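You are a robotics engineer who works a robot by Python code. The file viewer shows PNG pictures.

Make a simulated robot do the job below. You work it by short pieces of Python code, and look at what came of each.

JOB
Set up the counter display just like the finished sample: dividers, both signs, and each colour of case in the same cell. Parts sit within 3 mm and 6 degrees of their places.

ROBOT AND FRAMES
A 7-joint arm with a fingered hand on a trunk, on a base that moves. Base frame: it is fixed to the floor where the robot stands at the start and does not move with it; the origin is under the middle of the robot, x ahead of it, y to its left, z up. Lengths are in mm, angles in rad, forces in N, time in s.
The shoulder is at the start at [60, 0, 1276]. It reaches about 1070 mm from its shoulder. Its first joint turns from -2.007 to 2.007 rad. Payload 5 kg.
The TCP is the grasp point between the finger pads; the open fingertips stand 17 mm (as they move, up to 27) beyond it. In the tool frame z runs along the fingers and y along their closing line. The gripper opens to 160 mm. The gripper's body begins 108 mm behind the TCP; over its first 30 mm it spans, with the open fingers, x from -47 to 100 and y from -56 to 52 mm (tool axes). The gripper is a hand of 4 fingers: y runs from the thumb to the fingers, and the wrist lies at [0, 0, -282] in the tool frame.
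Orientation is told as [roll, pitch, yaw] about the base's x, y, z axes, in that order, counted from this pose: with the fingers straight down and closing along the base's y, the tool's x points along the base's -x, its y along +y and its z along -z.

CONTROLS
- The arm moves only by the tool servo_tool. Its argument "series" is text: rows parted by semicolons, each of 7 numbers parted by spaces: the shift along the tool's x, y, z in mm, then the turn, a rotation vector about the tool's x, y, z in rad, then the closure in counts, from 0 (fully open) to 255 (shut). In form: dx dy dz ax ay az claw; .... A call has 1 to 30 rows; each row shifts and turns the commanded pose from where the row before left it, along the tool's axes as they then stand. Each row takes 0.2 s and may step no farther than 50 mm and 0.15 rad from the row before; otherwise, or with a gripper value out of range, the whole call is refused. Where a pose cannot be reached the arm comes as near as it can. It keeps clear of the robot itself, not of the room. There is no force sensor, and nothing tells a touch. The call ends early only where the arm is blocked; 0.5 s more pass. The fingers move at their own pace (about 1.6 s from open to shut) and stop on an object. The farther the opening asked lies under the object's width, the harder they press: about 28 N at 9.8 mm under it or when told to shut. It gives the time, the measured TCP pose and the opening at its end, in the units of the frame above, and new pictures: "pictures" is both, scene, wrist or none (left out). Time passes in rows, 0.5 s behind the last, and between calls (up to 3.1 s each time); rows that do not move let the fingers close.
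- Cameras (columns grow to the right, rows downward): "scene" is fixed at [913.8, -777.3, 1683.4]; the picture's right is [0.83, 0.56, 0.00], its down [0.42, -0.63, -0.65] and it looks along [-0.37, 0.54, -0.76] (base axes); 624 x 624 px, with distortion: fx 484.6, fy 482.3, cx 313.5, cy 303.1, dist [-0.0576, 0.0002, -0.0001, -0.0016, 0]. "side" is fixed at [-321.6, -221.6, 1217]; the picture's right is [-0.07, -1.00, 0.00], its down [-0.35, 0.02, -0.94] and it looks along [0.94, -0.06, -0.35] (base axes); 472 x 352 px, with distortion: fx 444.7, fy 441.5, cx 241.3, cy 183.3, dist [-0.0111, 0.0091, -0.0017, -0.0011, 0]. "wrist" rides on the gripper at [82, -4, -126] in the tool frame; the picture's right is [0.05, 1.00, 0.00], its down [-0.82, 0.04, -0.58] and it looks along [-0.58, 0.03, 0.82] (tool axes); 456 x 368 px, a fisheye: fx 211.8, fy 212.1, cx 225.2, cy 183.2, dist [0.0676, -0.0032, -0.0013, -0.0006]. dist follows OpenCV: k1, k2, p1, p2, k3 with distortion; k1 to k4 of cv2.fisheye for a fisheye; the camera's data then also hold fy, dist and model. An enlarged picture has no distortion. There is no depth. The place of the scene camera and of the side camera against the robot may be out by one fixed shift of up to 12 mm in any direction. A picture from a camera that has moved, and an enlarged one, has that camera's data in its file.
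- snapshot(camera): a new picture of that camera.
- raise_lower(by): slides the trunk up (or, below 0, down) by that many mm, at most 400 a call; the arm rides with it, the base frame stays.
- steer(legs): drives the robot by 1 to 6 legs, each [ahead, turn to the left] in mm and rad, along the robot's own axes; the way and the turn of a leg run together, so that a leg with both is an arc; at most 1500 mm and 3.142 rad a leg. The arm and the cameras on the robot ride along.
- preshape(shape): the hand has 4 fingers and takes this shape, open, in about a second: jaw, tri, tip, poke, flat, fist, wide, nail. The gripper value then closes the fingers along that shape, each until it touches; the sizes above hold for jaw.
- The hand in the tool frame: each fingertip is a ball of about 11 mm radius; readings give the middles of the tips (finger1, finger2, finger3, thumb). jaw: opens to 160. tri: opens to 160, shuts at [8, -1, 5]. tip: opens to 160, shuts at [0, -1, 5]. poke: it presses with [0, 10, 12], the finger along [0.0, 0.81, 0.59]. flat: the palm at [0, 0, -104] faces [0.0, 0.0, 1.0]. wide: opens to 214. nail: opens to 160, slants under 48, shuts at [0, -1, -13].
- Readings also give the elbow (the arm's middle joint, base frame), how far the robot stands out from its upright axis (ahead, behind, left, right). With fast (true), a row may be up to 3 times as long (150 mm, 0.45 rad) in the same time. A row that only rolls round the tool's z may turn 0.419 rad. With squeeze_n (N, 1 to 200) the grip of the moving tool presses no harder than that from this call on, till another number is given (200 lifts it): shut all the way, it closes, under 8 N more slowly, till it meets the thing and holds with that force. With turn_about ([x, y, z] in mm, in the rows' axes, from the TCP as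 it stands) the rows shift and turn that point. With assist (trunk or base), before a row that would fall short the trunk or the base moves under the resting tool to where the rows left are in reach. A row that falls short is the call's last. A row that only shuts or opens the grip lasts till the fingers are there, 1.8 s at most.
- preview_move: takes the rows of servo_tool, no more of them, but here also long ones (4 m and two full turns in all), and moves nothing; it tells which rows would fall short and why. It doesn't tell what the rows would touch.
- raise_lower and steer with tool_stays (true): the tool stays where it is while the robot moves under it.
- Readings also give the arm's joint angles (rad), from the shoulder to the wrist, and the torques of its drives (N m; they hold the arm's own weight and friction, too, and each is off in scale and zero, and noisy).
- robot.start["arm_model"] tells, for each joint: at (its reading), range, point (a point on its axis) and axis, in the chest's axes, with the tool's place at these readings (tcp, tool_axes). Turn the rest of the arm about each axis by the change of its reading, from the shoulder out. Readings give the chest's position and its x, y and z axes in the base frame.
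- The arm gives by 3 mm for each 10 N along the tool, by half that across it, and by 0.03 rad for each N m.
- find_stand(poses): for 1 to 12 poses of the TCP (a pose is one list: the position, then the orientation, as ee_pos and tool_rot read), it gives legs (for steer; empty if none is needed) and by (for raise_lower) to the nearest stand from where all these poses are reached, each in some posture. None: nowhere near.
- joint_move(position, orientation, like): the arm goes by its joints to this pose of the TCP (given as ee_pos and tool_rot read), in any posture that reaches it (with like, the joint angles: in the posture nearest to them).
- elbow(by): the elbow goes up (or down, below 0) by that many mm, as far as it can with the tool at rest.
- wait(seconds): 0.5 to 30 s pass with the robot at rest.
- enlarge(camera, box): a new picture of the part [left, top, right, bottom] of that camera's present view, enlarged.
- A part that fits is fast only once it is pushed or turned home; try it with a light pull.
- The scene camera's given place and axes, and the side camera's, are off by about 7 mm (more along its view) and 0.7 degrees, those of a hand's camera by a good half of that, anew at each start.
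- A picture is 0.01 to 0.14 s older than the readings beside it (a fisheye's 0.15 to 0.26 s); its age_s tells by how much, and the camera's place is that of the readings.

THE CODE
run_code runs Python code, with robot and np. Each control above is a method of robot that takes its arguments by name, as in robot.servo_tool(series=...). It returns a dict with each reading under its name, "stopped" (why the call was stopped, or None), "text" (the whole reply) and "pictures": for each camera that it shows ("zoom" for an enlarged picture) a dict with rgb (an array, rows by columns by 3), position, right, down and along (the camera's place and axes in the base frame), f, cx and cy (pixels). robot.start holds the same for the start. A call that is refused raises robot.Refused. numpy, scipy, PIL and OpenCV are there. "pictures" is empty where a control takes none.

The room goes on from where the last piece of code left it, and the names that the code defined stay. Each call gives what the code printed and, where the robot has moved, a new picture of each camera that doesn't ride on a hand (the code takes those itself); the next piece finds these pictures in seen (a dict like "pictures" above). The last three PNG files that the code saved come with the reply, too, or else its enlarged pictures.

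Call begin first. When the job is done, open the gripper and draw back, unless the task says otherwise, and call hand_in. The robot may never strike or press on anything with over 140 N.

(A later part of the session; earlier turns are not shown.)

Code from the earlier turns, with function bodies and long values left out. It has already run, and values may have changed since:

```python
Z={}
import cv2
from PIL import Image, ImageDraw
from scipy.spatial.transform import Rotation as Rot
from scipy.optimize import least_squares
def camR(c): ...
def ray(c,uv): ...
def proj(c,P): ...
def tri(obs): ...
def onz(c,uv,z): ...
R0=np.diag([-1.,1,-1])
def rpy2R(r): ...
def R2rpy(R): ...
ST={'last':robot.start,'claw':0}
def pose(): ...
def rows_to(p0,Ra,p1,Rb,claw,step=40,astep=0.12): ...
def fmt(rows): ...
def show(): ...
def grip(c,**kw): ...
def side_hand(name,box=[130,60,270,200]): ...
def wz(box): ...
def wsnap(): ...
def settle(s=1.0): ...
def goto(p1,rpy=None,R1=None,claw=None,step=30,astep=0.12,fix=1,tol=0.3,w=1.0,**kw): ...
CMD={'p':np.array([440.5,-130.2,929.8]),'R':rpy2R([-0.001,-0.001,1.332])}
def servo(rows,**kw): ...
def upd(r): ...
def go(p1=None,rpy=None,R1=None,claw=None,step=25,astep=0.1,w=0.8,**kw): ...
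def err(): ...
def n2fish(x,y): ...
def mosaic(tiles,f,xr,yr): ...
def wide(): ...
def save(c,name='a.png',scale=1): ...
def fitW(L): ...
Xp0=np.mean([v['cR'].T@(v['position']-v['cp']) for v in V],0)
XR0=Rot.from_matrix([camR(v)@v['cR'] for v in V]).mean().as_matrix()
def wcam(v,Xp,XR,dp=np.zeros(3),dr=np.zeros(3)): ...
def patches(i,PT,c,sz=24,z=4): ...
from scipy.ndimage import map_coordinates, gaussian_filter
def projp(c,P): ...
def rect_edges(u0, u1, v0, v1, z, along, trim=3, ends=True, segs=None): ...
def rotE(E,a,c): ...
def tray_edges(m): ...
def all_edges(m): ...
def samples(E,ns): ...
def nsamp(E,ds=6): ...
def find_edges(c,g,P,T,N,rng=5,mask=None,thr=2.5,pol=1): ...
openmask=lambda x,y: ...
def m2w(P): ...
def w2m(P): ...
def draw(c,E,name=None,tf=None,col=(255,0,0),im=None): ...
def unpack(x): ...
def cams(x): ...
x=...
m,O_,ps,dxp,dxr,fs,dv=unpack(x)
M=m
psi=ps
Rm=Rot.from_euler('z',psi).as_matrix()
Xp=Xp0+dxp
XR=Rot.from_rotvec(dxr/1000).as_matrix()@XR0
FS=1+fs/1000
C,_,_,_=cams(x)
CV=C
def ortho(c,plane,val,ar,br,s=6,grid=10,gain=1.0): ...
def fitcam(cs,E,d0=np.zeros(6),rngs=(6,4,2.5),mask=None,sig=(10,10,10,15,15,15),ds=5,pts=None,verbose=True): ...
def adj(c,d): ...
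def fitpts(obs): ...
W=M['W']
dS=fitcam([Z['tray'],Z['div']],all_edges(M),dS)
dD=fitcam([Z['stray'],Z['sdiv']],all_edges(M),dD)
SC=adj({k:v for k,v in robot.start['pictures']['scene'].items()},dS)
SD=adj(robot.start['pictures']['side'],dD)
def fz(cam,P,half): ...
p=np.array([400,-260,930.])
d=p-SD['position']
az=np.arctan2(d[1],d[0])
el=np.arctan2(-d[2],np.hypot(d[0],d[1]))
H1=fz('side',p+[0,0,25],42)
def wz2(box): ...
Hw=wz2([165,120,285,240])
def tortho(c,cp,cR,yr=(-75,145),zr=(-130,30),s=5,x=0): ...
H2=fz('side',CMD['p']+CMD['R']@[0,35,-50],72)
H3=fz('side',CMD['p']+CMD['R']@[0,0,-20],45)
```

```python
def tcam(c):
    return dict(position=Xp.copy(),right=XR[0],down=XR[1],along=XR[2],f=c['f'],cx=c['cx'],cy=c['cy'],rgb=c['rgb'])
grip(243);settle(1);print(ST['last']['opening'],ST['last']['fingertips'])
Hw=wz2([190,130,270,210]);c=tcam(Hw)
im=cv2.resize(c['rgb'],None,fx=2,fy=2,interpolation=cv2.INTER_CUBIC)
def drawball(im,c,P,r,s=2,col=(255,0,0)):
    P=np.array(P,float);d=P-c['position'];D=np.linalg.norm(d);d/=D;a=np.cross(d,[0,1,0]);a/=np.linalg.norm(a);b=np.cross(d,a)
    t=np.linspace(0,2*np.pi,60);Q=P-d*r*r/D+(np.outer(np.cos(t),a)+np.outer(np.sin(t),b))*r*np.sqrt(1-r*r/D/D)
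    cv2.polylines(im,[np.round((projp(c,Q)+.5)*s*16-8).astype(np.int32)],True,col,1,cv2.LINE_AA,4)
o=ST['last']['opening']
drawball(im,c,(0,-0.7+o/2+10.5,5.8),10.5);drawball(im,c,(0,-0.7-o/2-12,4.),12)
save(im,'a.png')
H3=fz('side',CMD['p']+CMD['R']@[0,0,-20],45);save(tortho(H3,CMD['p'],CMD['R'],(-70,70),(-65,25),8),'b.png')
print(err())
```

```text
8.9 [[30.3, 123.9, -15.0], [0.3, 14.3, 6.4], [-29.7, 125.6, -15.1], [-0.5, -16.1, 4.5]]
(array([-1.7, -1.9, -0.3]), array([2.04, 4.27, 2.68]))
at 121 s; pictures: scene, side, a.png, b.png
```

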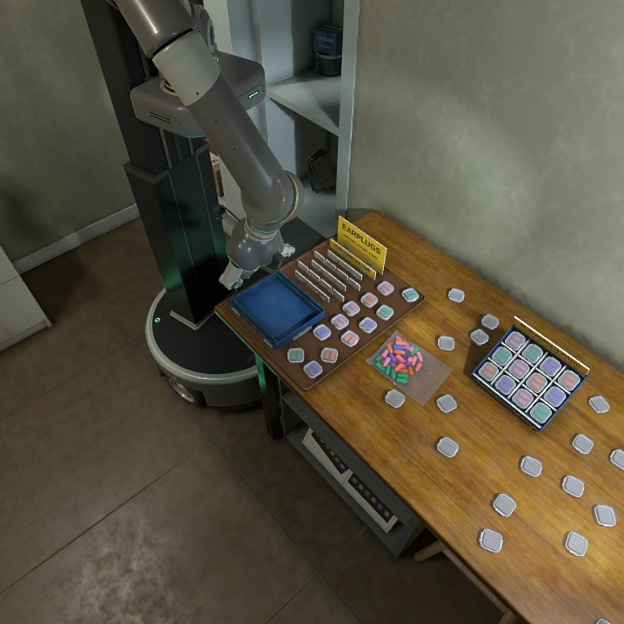

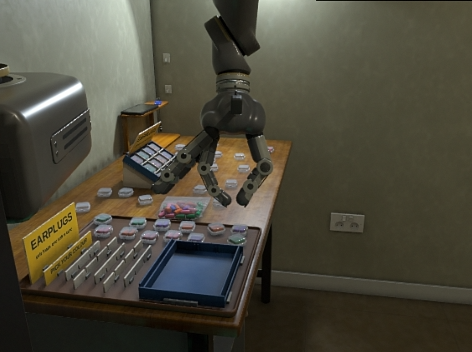

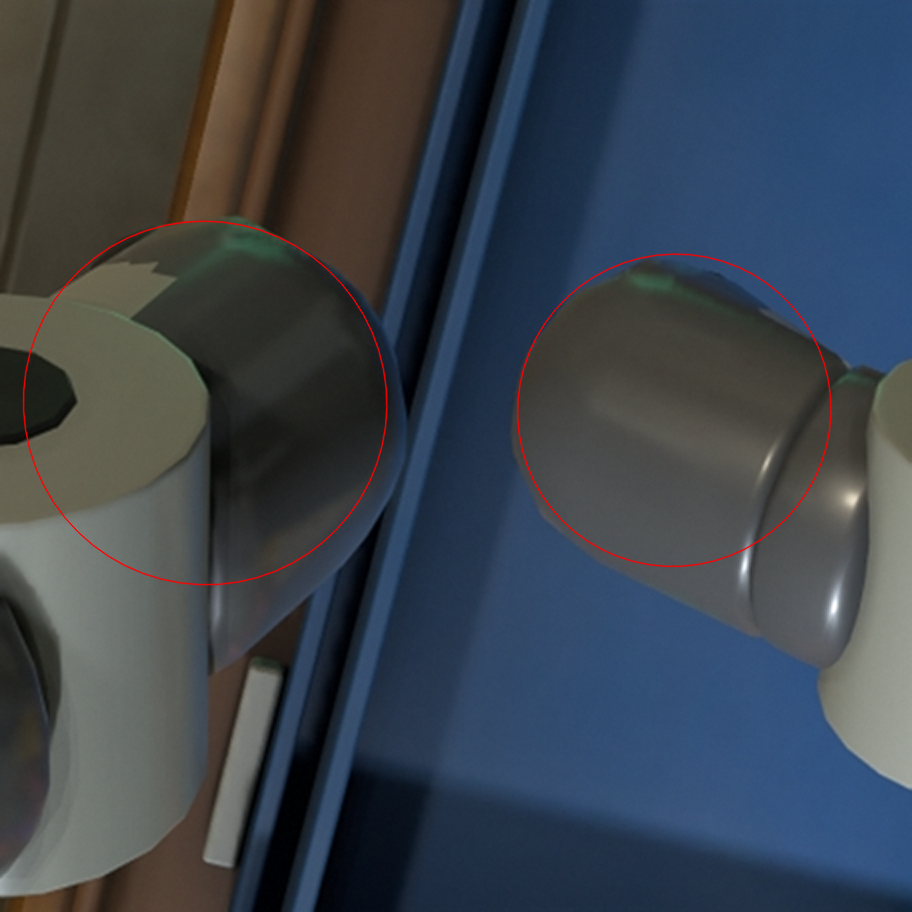

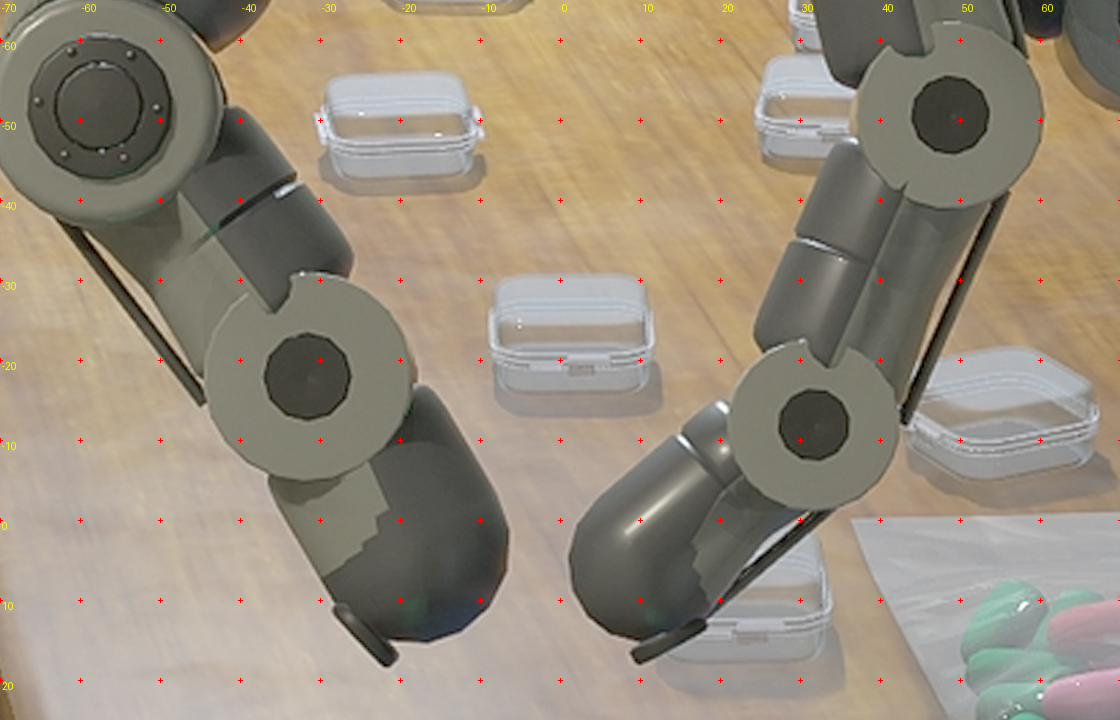

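```python
PIN=np.array([0,-0.3,4.7])
def hand_spheres(g,shape='tip'):
    s=(g-7.4)/(43-7.4);L=lambda a,b:np.array(a,float)+s*(np.array(b,float)-np.array(a,float))
    th=[(L((-16,3.8),(-33.8,3.8)),12),(L((-29.3,-18),(-44.3,-19)),13),(L((-55.5,-52),(-66,-56)),15),(np.array([-40,-107.]),14)]
    fi=[(L((13.9,5.6),(31.7,5.6)),10.5),(L((34,-12),(50.3,-13.5)),11),(L((51,-50.5),(62,-54)),12),(np.array([38,-108.]),12)]
    sp=[(np.array([122,-12.]),11.5),(np.array([106,-35.]),12),(np.array([78,-67.]),12.5),(np.array([38,-108.]),12.5)]
    S=[];nm=[]
    def chain(ch,x,name):
        for (a,ra),(b,rb) in zip(ch[:-1],ch[1:]):
            for t in np.linspace(0,1,int(np.linalg.norm(a-b)/3)+1): S.append([x,*(a+t*(b-a)),ra+t*(rb-ra)]);nm.append(name)
    chain(th,0,'thumb');chain(fi,0,'finger')
    nf=[(L((12,17.2),(31,17.2)),1.2),(L((20,13),(38.5,12.5)),1.2)]
    for x in(-3,0,3): chain([(L((-19,17.5),(-38.5,17.2)),1.2),(L((-25,11),(-44,10)),1.2)],x,'thumbnail');chain(nf,x,'fingernail')
    for x in(-30,30):
        chain(sp if shape=='tip' else fi,x,'spare%+d'%x)
        if shape!='tip': chain(nf,x,'sparenail')
    for x in np.linspace(-27,30,4):
        for y in np.linspace(-37,32,5):
            for z in(-128,-150): S.append([x,y,z,21]);nm.append('palm')
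    S.append([85,-7,-140,26]);nm.append('cam')
    return np.array(S),np.array(nm)
def box(u0,u1,v0,v1,z0,z1): return (np.array([(u0+u1)/2,(v0+v1)/2,(z0+z1)/2]),np.array([(u1-u0)/2,(v1-v0)/2,(z1-z0)/2]),0.,0.)
OB=dict(mat=box(-110,212,-92,310,-40,-22.5),floor=box(-91,91,-75,76,-22,-20),wl=box(-91.5,-89,-75.3,76.7,-22,0),wr=box(89,91.5,-75.3,76.7,-22,0),wro=box(-91.5,91.5,74.1,76.7,-22,6.1),wri=box(-89,89,66.9,69.5,-22,0),wfi=box(-89,89,-68.2,-65.6,-22,0),
 rimR=box(208,214,-92,310,-25,-15),rimL=box(-112,-106,-92,310,-25,-15),rimF=box(-110,212,-93,-87,-25,-15),rimB=box(-110,212,305,311,-25,-15),stopR=box(92.5,97.5,-30,30,-22,-13),
 ss=box(-86,86,258.6,261.6,-22.5,7.5),bs=box(-86,86,288,291,-22.5,72.5))
for k in('s1','l1','s2','l2','s3'):
    h=65.3 if k[0]=='s' else 88;OB[k]=box(-h,h,M[k+'v']-1.5,M[k+'v']+1.5,-22.5,-2.5)
CAS=dict(P1=(130.5,253.5,0),O1=(130.5,193.5,0),P2=(120.5,139.5,-3),P3=(132,90,-2),V1=(127,36,-90),G1=(137,-53,140),G2=(188.5,284.5,75),G3=(185,193.5,8),V2=(185,133,6),O2=(184,73,97),O3=(187.5,4,127),V3=(191,-51,-2))
for k,(u,v,a) in CAS.items(): OB[k]=(np.array([u,v,-14.]),np.array([17.8,18.5,8.5]),np.radians(a),7.)
def sdf(b,P):
    c,h,a,r=b;q=(P-c)@Rot.from_euler('z',a).as_matrix();d2=np.abs(q[:,:2])-(h[:2]-r)
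    dxy=np.linalg.norm(np.maximum(d2,0),axis=1)+np.minimum(d2.max(1),0)-r;d=np.c_[dxy,np.abs(q[:,2])-h[2]]
    return np.linalg.norm(np.maximum(d,0),axis=1)+np.minimum(d.max(1),0)
def Rt(a,roll=0,tilt=0): # mat-frame tool orientation; tilt about the pinch line
    return Rot.from_euler('z',a).as_matrix()@R0@Rot.from_euler('y',tilt).as_matrix()@Rot.from_euler('x',roll).as_matrix()
def clear(pin,R,g,shape='tip',skip=(),lim=6,ob=None):
    S,nm=hand_spheres(g,shape);P=(S[:,:3]-PIN)@R.T+pin;out={}
    for k,b in (ob or OB).items():
        if k in skip: continue
        d=sdf(b,P)-S[:,3];j=d.argmin()
        if d[j]<lim: out[k]=(round(float(d[j]),1),str(nm[j]))
    return out
RL=-0.07
for k in('l1','l2'):
    for tl in(0,0.15,-0.15):
        print(k,tl,clear(np.array([-78,M[k+'v'],-7.5]),Rt(np.pi,RL,tl),7.4,skip=[k]),Rt(np.pi,RL,tl)[:,2])
for z in(8,5,2):
    for tl in (0,0.15,-0.15): print(z,tl,clear(np.array([-78,23,z]),Rt(np.pi,RL,tl),7.4))
```

```text
l1 0 {'mat': (-0.3, 'thumbnail'), 's1': (3.3, 'finger'), 's2': (1.9, 'thumb')} [-0.   -0.07 -1.  ]
l1 0.15 {'mat': (-0.6, 'thumbnail'), 's1': (4.6, 'finger'), 's2': (3.0, 'thumb')} [ 0.15 -0.07 -0.99]
l1 -0.15 {'mat': (-0.6, 'thumbnail'), 's1': (2.0, 'finger'), 's2': (0.6, 'thumb')} [-0.15 -0.07 -0.99]
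l2 0 {'mat': (-0.3, 'thumbnail'), 'wro': (0.9, 'spare+30'), 's2': (3.3, 'finger'), 's3': (1.9, 'thumb')} [-0.   -0.07 -1.  ]
l2 0.15 {'mat': (-0.6, 'thumbnail'), 'wro': (4.9, 'spare+30'), 's2': (4.6, 'finger'), 's3': (3.0, 'thumb')} [ 0.15 -0.07 -0.99]
l2 -0.15 {'mat': (-0.6, 'thumbnail'), 'wro': (-3.3, 'spare+30'), 'wri': (5.9, 'spare+30'), 's2': (2.0, 'finger'), 's3': (0.6, 'thumb')} [-0.15 -0.07 -0.99]
8 0 {'wl': (1.5, 'thumb')}
8 0.15 {'wl': (1.5, 'thumb')}
8 -0.15 {'wl': (1.5, 'thumb')}
5 0 {'wl': (0.0, 'thumb')}
5 0.15 {'wl': (0.0, 'thumb')}
5 -0.15 {'wl': (-0.0, 'thumb')}
2 0 {'wl': (-0.9, 'thumb')}
2 0.15 {'wl': (-0.8, 'thumb')}
2 -0.15 {'wl': (-0.9, 'thumb')}
at 121 s; pictures: none, as the robot has not moved
```

```python
HA={'a':CMD and (R2rpy(CMD['R'])[2]+2*np.pi-psi)}
def cmd_m(): # commanded pinch point and orientation in the mat frame
    return w2m(CMD['p']+CMD['R']@PIN),Rm.T@CMD['R']
def gom(pin=None,R=None,**kw):
    p0,R0_=cmd_m();pin=p0 if pin is None else np.array(pin,float);R=R0_ if R is None else R
    Rw=Rm@R;return go(m2w(pin)-Rw@PIN,R1=Rw,**kw)
def travel(pin,a,roll=0,tilt=0,**kw):
    p0,_=cmd_m();a0=HA['a'];n=int(np.ceil(abs(a-a0)/1.5)) or 1
    assert 1.0<a<7.7
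    for i in range(1,n+1):
        k=dict(kw)
        if i<n: k['w']=0
        r=gom(p0+(np.array(pin)-p0)*i/n,Rt(a0+(a-a0)*i/n,roll,tilt),**k)
        if r.get('stopped'): break
    HA['a']=a;return r
def handmask(c,g,shape='tip',pad=2.5):
    S,nm=hand_spheres(g,shape);S=S[nm!='cam'];t=tcam(c);q=(S[:,:3]-Xp)@XR.T;m=np.zeros(c['rgb'].shape[:2],np.uint8)
    for s,qq in zip(S,q):
        if qq[2]<s[3]+pad+8: continue
        D=np.linalg.norm(qq);d=qq/D;a=np.cross(d,[0,1,0.01]);a/=np.linalg.norm(a);b=np.cross(d,a);r=s[3]+pad;tt=np.linspace(0,2*np.pi,20)
        Q=qq-d*r*r/D+(np.outer(np.cos(tt),a)+np.outer(np.sin(tt),b))*r*np.sqrt(1-r*r/D/D)
        cv2.fillConvexPoly(m,np.round(Q[:,:2]/Q[:,2:]*c['f']+[c['cx'],c['cy']]).astype(np.int32),1)
    return m
def wshot(big=True):
    if big:
        tiles=[wz([x,y,x+96,y+96]) for y in(4,98) for x in(83,177,271)]+[wz([150,190,300,300])]
        c=mosaic(tiles,800,(-0.8,0.8),(-1.05,0.45))
    else:
        tiles=[wz([x,y,x+112,y+112]) for y in(4,114) for x in(114,224)]
        c=mosaic(tiles,800,(-0.6,0.6),(-1.05,0.2))
    o=wcam(c,Xp,XR);o['f']*=FS;o['cp'],o['cR'],o['tp']=c['cp'],c['cR'],c['tp'];return o
RACK={'s1','l1','s2','l2','s3','ss','bs'}
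def static_edges():
    E=tray_edges(M)
    for k in RACK:
        v=M[k+'v']
        if k in('ss','bs'): E+=rect_edges(-82,82,v-M['ts']/2,v+M['ts']/2,M[k+'z'],'u',ends=False)
        else:
            segs=[(-60,60)] if k[0]=='s' else [(-82,-50),(-40,-5),(5,40),(50,82)]
            E+=rect_edges(0,0,v-M['td']/2,v+M['td']/2,M['zd'],'u',ends=False,segs=segs)
    return E+XE
XE=[]
def locate(c,g,shape='tip',E=None,rngs=(9,5,3,2),extra=None,prior=None):
    m=handmask(c,g,shape)
    if extra is not None: m=m|extra
    H,Wd=m.shape
    mask=lambda x,y:m[np.clip(y,0,H-1).astype(int),np.clip(x,0,Wd-1).astype(int)]>0
    E=static_edges() if E is None else E
    P,T,N=samples(E,nsamp(E,3));P=m2w(P);T=T@Rm.T;N=N@Rm.T
    gim=gaussian_filter(c['rgb'][...,2].astype(np.float32),0.6)
    d0=np.r_[(c['tp']-c['cp'])*0.7,0,0,0] if prior is None else prior;d=d0.copy()
    mk=lambda d:dict(wcam(c,Xp,XR,d[:3],d[3:]/1000))
    for rng in rngs:
        ok,q,n,o=find_edges(mk(d),gim,P,T,N,rng,mask)
        def res(d):
            r=np.sum((projp(mk(d),P[ok])-q[ok])*n[ok],1)
            return np.r_[r/np.sqrt(1+(r/.6)**2)**.8,(d-d0)/np.array([.6,.6,.6,2,2,2])*.5]
        s=least_squares(res,d,max_nfev=15);d=s.x
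    cc=mk(d);R=Rot.from_rotvec(d[3:]/1000).as_matrix()@c['cR'];p=c['cp']+d[:3]
    cc.update(pin=w2m(p+R@PIN),R=Rm.T@R,tp_=p,tR_=R,d=d,mask=m,q=q[ok],n_ok=int(ok.sum()),med=float(np.median(np.abs(o[ok]))) if ok.any() else 9,sd=np.sqrt(np.diag(np.linalg.inv(s.jac.T@s.jac)))*.5)
    return cc
def look(g=None,shape='tip',big=True,quiet=False,**kw):
    g=ST['last']['opening'] if g is None else g
    c=locate(wshot(big),g,shape,**kw)
    if not quiet: print('pin',c['pin'],'dev',c['d'],'n',c['n_ok'],'med %.2f'%c['med'],'sd',c['sd'][:3],'read',c['tp_']-pose()[0])
    return c
def dots(c,name=None,im=None):
    im=c['rgb'].copy() if im is None else im
    for q in c['q']: cv2.circle(im,(int(round(q[0])),int(round(q[1]))),1,(255,0,0),-1)
    if name: save(im,name)
    return im
print(HA,cmd_m())
travel([-40,40,110],np.pi,RL,0.15);show();print(ST['last']['elbow'])
travel([-77.5,143.9,40],np.pi,RL,0.15);show()
c=look();dots(c,'a.png')
for d in [(0,.5,0),(0,.5,0),(0,-.5,0),(0,-.5,0),(.5,0,0),(-.5,0,0),(0,0,-.5),(0,0,-5)]:
    gom(cmd_m()[0]+d);print(d,end=' ');c=look(big=False)
```

```text
{'a': np.float64(6.4830190836887684)} (array([-10.88, -74.11, 144.13]), array([[-0.91, -0.2 , -0.37],
       [-0.18,  0.98, -0.07],
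       [ 0.38,  0.  , -0.93]]))
t 130.1 pos [396.4, -144.1, 896.5] rot [0.069, 0.15, 2.892] open 8.9 q [0.391, 0.628, 0.03, 2.454, 0.644, -0.138, 0.881]
[299.2, -97.8, 1564.2]
t 132.5 pos [384.6, -34.0, 826.1] rot [0.069, 0.15, 2.892] open 8.9 q [0.241, 0.871, 0.204, 2.463, 0.782, -0.466, 1.183]
pin [-78.63 141.65  40.76] dev [-1.66 -1.91  0.76  0.73 -1.93 -1.95] n 624 med 0.14 sd [0.05 0.02 0.03] read [ 0.06 -0.23  0.83]
(0, 0.5, 0) pin [-77.99 142.29  40.73] dev [-1.   -1.93  0.72  0.66 -2.05 -1.53] n 532 med 0.12 sd [0.07 0.03 0.04] read [-0.36 -1.37  0.49]
(0, 0.5, 0) pin [-77.27 143.1   40.64] dev [-0.23 -1.81  0.63  0.75 -2.04 -1.53] n 537 med 0.12 sd [0.07 0.03 0.04] read [-0.27 -0.06 -0.4 ]
(0, -0.5, 0) pin [-77.92 142.41  40.53] dev [-0.9  -1.83  0.53  0.84 -2.   -1.5 ] n 534 med 0.12 sd [0.07 0.03 0.04] read [ 0.53 -0.47 -1.11]
(0, -0.5, 0) pin [-77.82 142.45  39.32] dev [-0.67 -1.33 -0.68  0.86 -1.83 -1.39] n 530 med 0.12 sd [0.07 0.02 0.04] read [ 0.45  0.05 -0.02]
(0.5, 0, 0) pin [-77.09 143.2   39.37] dev [-0.26 -0.66 -0.63  0.64 -1.92 -1.7 ] n 533 med 0.12 sd [0.07 0.02 0.04] read [-0.17 -0.81 -0.17]
(-0.5, 0, 0) pin [-77.74 142.53  39.27] dev [-0.57 -1.27 -0.73  0.8  -1.89 -1.49] n 530 med 0.12 sd [0.07 0.02 0.04] read [-0.16 -0.1  -0.26]
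(0, 0, -0.5) pin [-77.72 142.53  39.28] dev [-0.55 -1.28 -0.22  0.82 -1.88 -1.5 ] n 530 med 0.12 sd [0.07 0.02 0.04] read [-0.14 -0.11 -0.25]
(0, 0, -5) pin [-77.73 142.58  34.76] dev [-0.56 -1.23  0.25  0.73 -2.06 -1.5 ] n 514 med 0.12 sd [0.06 0.02 0.04] read [-0.35 -1.45 -0.08]
at 142 s; pictures: scene, side, a.png
```

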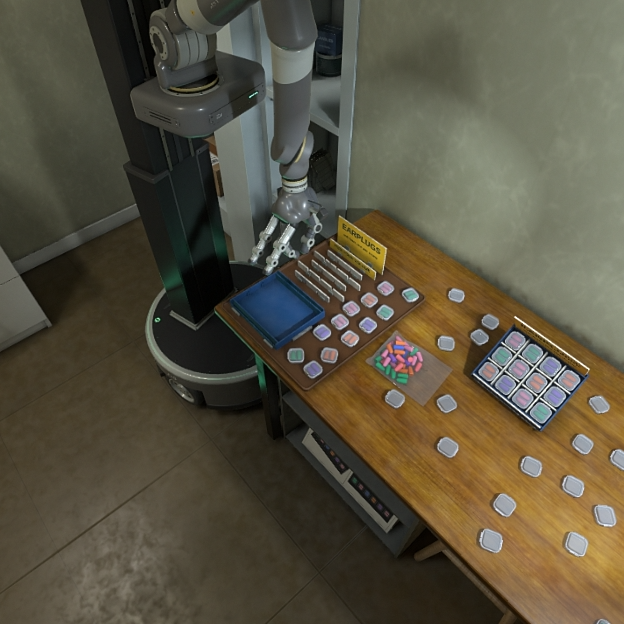

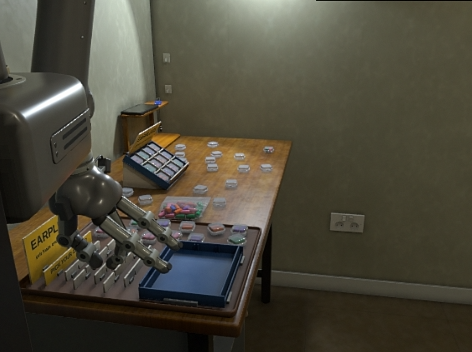

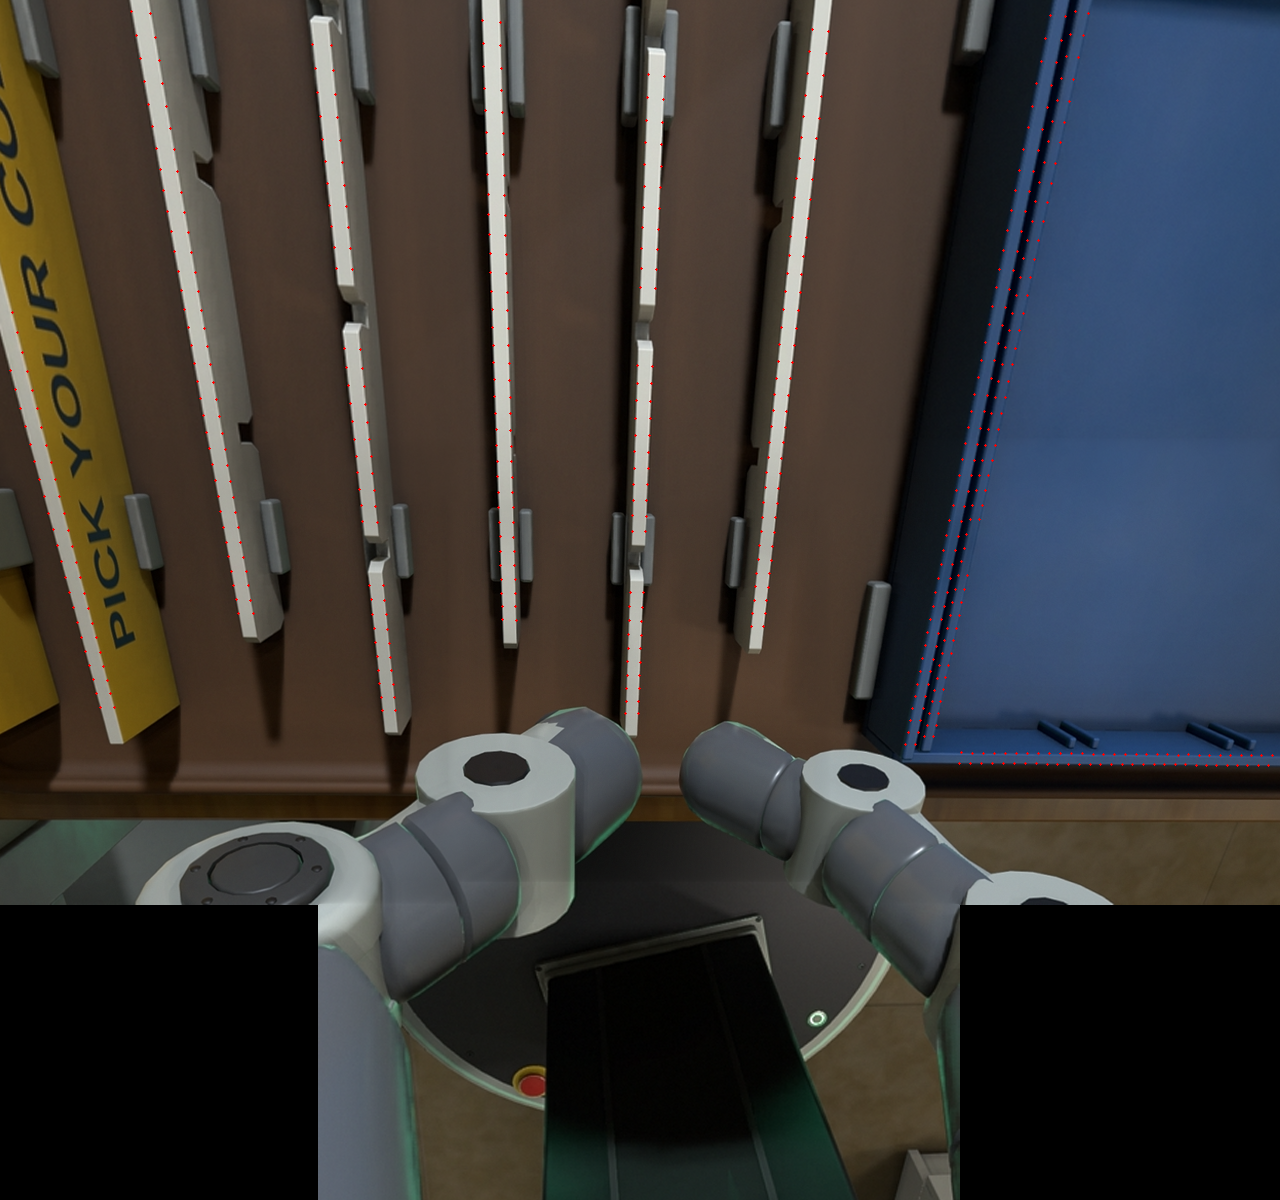

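```python
def align(pin,R=None,tol=(0.6,0.35,0.6),n=6,c=None,gain=0.8,**kw):
    pin=np.array(pin,float)
    for i in range(n+1):
        if c is None: c=look(big=False,quiet=True,**kw)
        e=pin-c['pin'];er=np.zeros(3) if R is None else Rot.from_matrix(R@c['R'].T).as_rotvec()
        if (np.all(np.abs(e)<tol) and np.linalg.norm(er)<0.005) or i==n: break
        assert np.linalg.norm(e)<6 and c['n_ok']>60,(e,c['n_ok'])
        p0,Rc=cmd_m();gom(p0+e*gain,Rot.from_rotvec(er*gain).as_matrix()@Rc if np.linalg.norm(er)>.003 else Rc,w=0.6);c=None
    print('aligned',i,'pin',c['pin'],'err',e,'rot',er*1000,'n',c['n_ok'],'med %.2f'%c['med']);return c
def rel(d,**kw): return gom(cmd_m()[0]+np.array(d,float),**kw)
Rg=Rt(np.pi,RL,0.15)
rel([0,1.2,-22],step=8);c=align([-77.5,143.9,12],Rg)
rel([0,0,-9],step=3);c=align([-77.5,143.9,3],Rg)
rel([0,0,-9],step=3);c=align([-77.5,143.9,-6.3],Rg)
save(wz2([170,110,290,230]),'a.png',2)
save(fz('scene',m2w([-70,143,0]),32),'b.png');save(fz('side',m2w([-70,143,0]),40),'c.png',2)
```

```text
aligned 6 pin [-77.32 143.15  12.07] err [-0.18  0.75 -0.07] rot [-1.56  1.3   1.61] n 414 med 0.14
aligned 3 pin [-77.82 144.17   3.54] err [ 0.32 -0.27 -0.54] rot [-1.53  1.45  1.57] n 366 med 0.15
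aligned 1 pin [-77.31 143.68  -6.62] err [-0.19  0.22  0.32] rot [-2.12  0.88  1.66] n 317 med 0.16
at 158 s; pictures: scene, side, a.png, b.png, c.png
```

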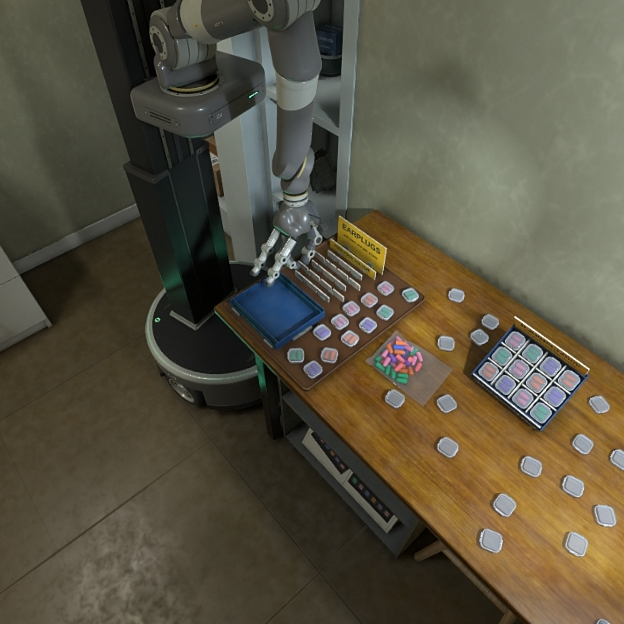

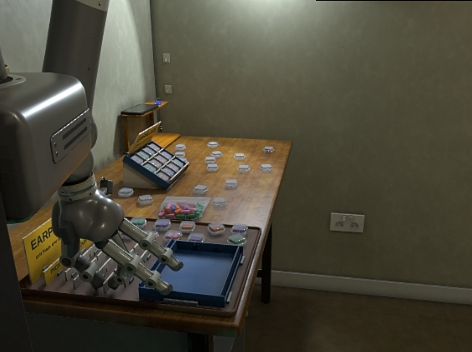

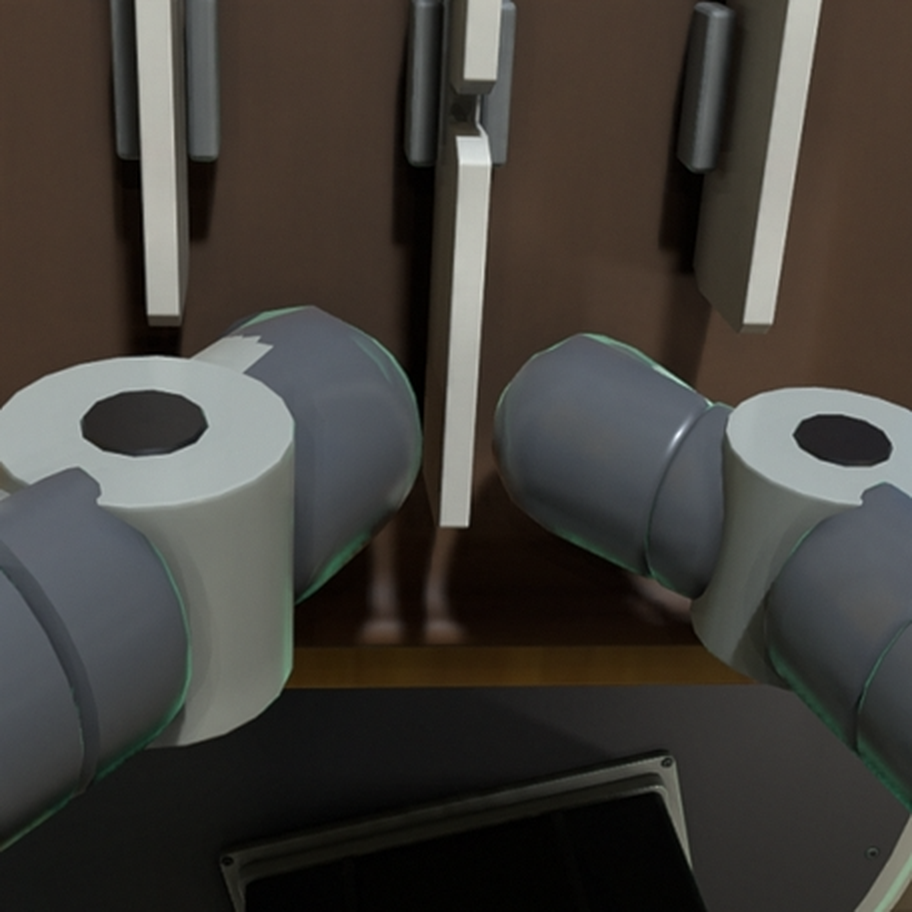

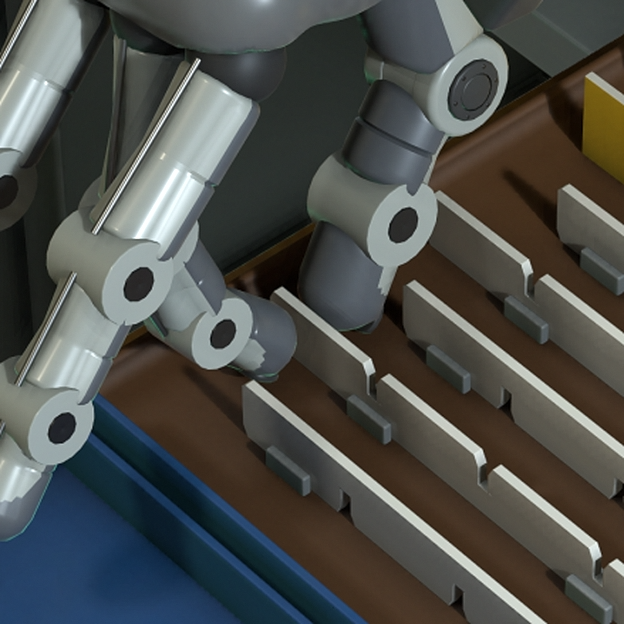

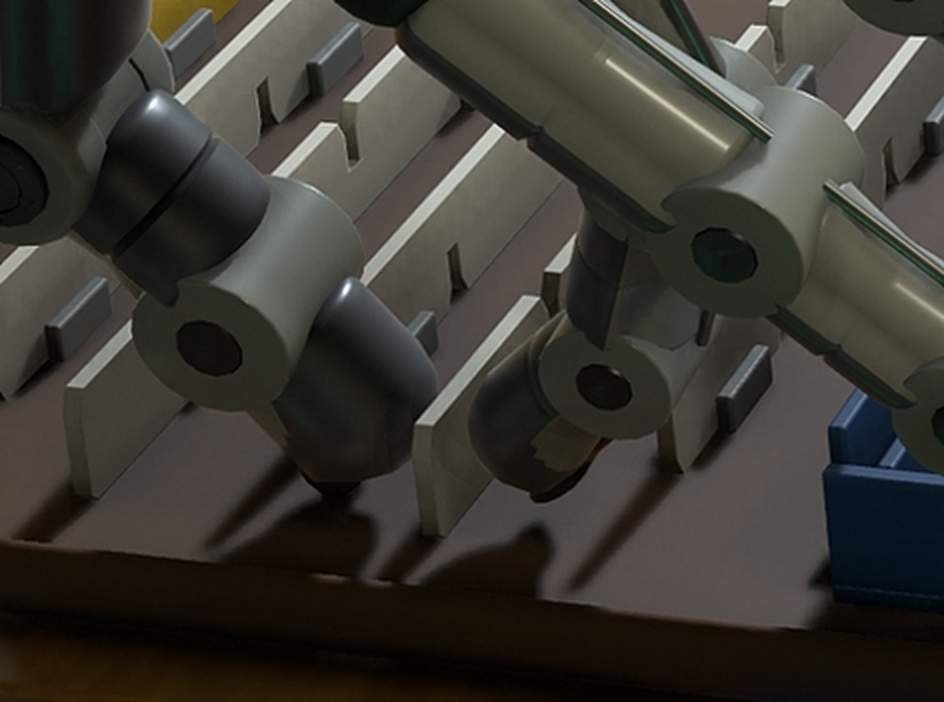

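```python
r=grip(255,squeeze_n=20);settle(0.6);print(ST['last']['opening'],ST['last']['fingertips'])
RACK.discard('l1')
c=look(g=3)
rel([0,0,4],step=2)
c=look(g=3);print(ST['last']['opening'],ST['last']['fingertips'])
save(wz2([170,110,290,230]),'a.png',2)
s=fz('scene',m2w([0,143,0]),42);save(s,'b.png');save(ortho(s,'v',143.9-1.5,(-100,100),(-30,15)),'c.png')
```

```text
0.9 [[29.9, 106.5, -1.6], [0.0, 8.2, 4.5], [-29.8, 105.5, 0.1], [-0.1, -10.8, 3.8]]
pin [-76.93 143.74  -6.65] dev [ 0.6  -0.91 -0.38  0.94 -4.16 -2.37] n 420 med 0.15 sd [0.04 0.01 0.02] read [ 0.32 -1.03 -0.88]
pin [-76.52 143.8   -1.58] dev [ 1.   -0.95  0.69  0.8  -4.04 -2.35] n 422 med 0.15 sd [0.04 0.01 0.02] read [ 1.03  0.93 -0.62]
0.9 [[30.3, 95.7, 3.3], [0.0, 8.2, 4.5], [-30.4, 105.0, -0.4], [-0.1, -10.8, 3.8]]
at 161 s; pictures: scene, side, a.png, b.png, c.png
```

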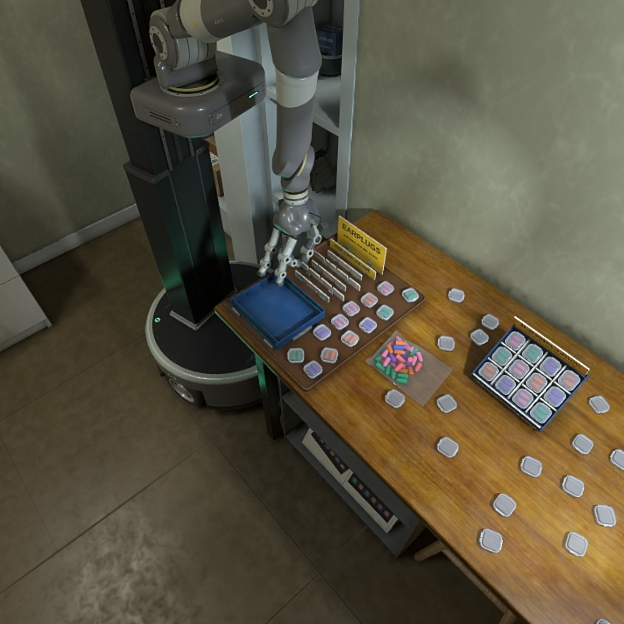

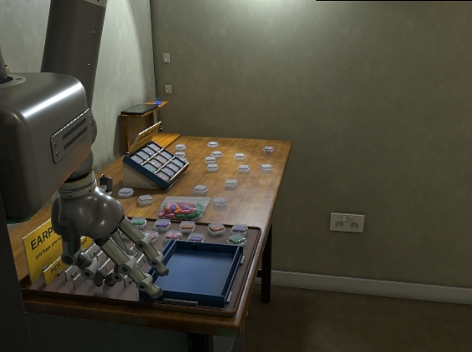

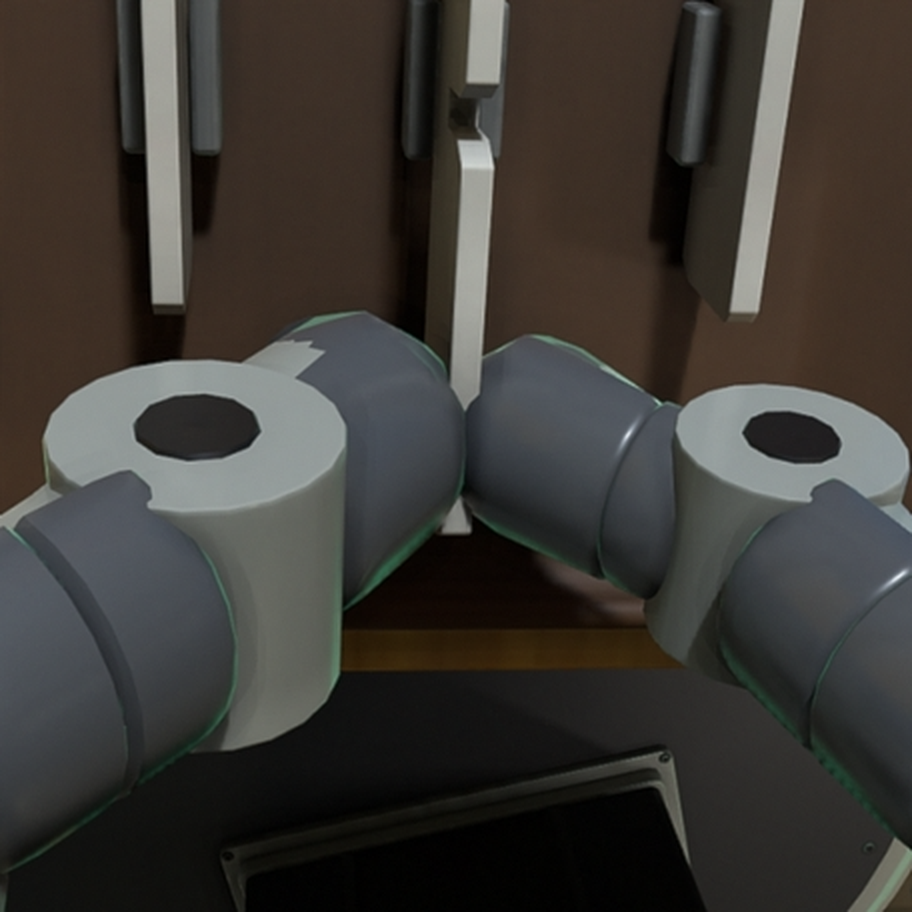

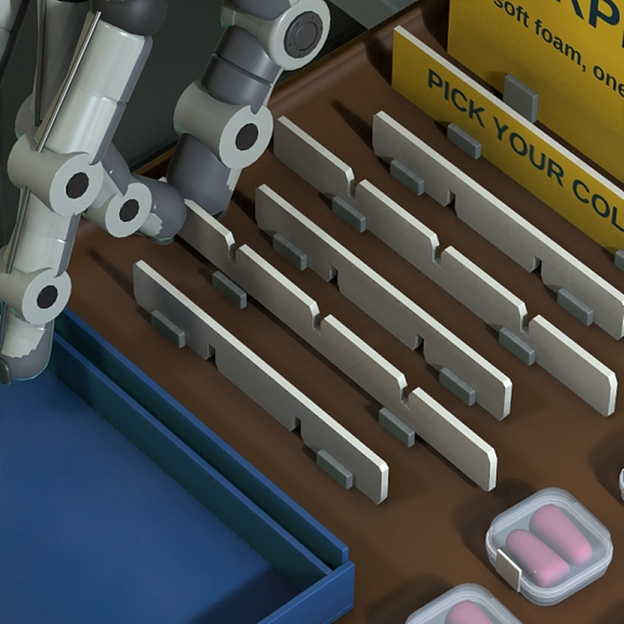

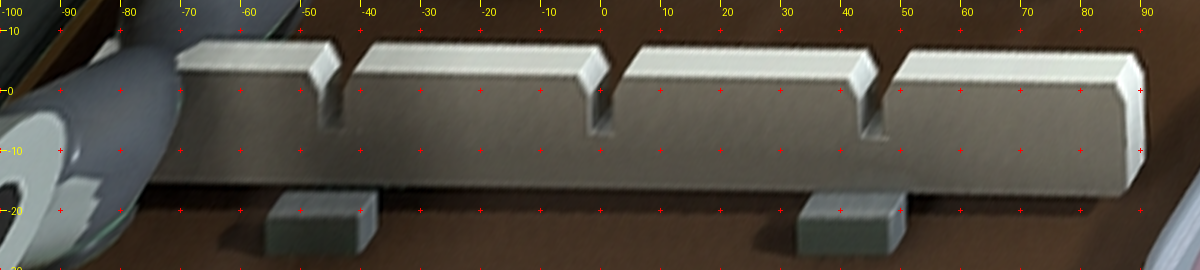

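```python
rel([0,0,10],step=3);print(ST['last']['opening'],ST['last']['fingertips'])
rel([0,0,30],step=6);print(ST['last']['opening'],ST['last']['fingertips'])
for i in range(3): settle(1.5);print(ST['last']['opening'],ST['last']['fingertips'])
c=look(g=3);dots(c,'a.png')
s=fz('scene',m2w([0,143,35]),48);save(s,'b.png');save(ortho(s,'v',143.9-1.5,(-100,100),(10,55)),'c.png')
```

```text
0.9 [[30.3, 95.7, 3.3], [0.0, 8.2, 4.5], [-30.4, 105.0, -0.4], [-0.1, -10.8, 3.8]]
0.9 [[30.3, 95.7, 3.3], [0.0, 8.2, 4.5], [-30.4, 105.0, -0.4], [-0.1, -10.8, 3.8]]
0.9 [[30.3, 95.7, 3.3], [0.0, 8.2, 4.5], [-30.4, 105.0, -0.4], [-0.1, -10.8, 3.8]]
0.9 [[30.3, 95.7, 3.3], [0.0, 8.2, 4.5], [-29.3, 105.7, -0.3], [-0.1, -10.8, 3.8]]
0.9 [[30.3, 95.7, 3.3], [0.0, 8.2, 4.5], [-29.3, 105.7, -0.3], [-0.1, -10.8, 3.8]]
pin [-77.13 143.8   37.75] dev [ 0.42 -0.8   0.02  0.58 -4.09 -2.31] n 544 med 0.14 sd [0.06 0.02 0.03] read [-0.56 -0.22 -0.39]
at 170 s; pictures: scene, side, a.png, b.png, c.png
```

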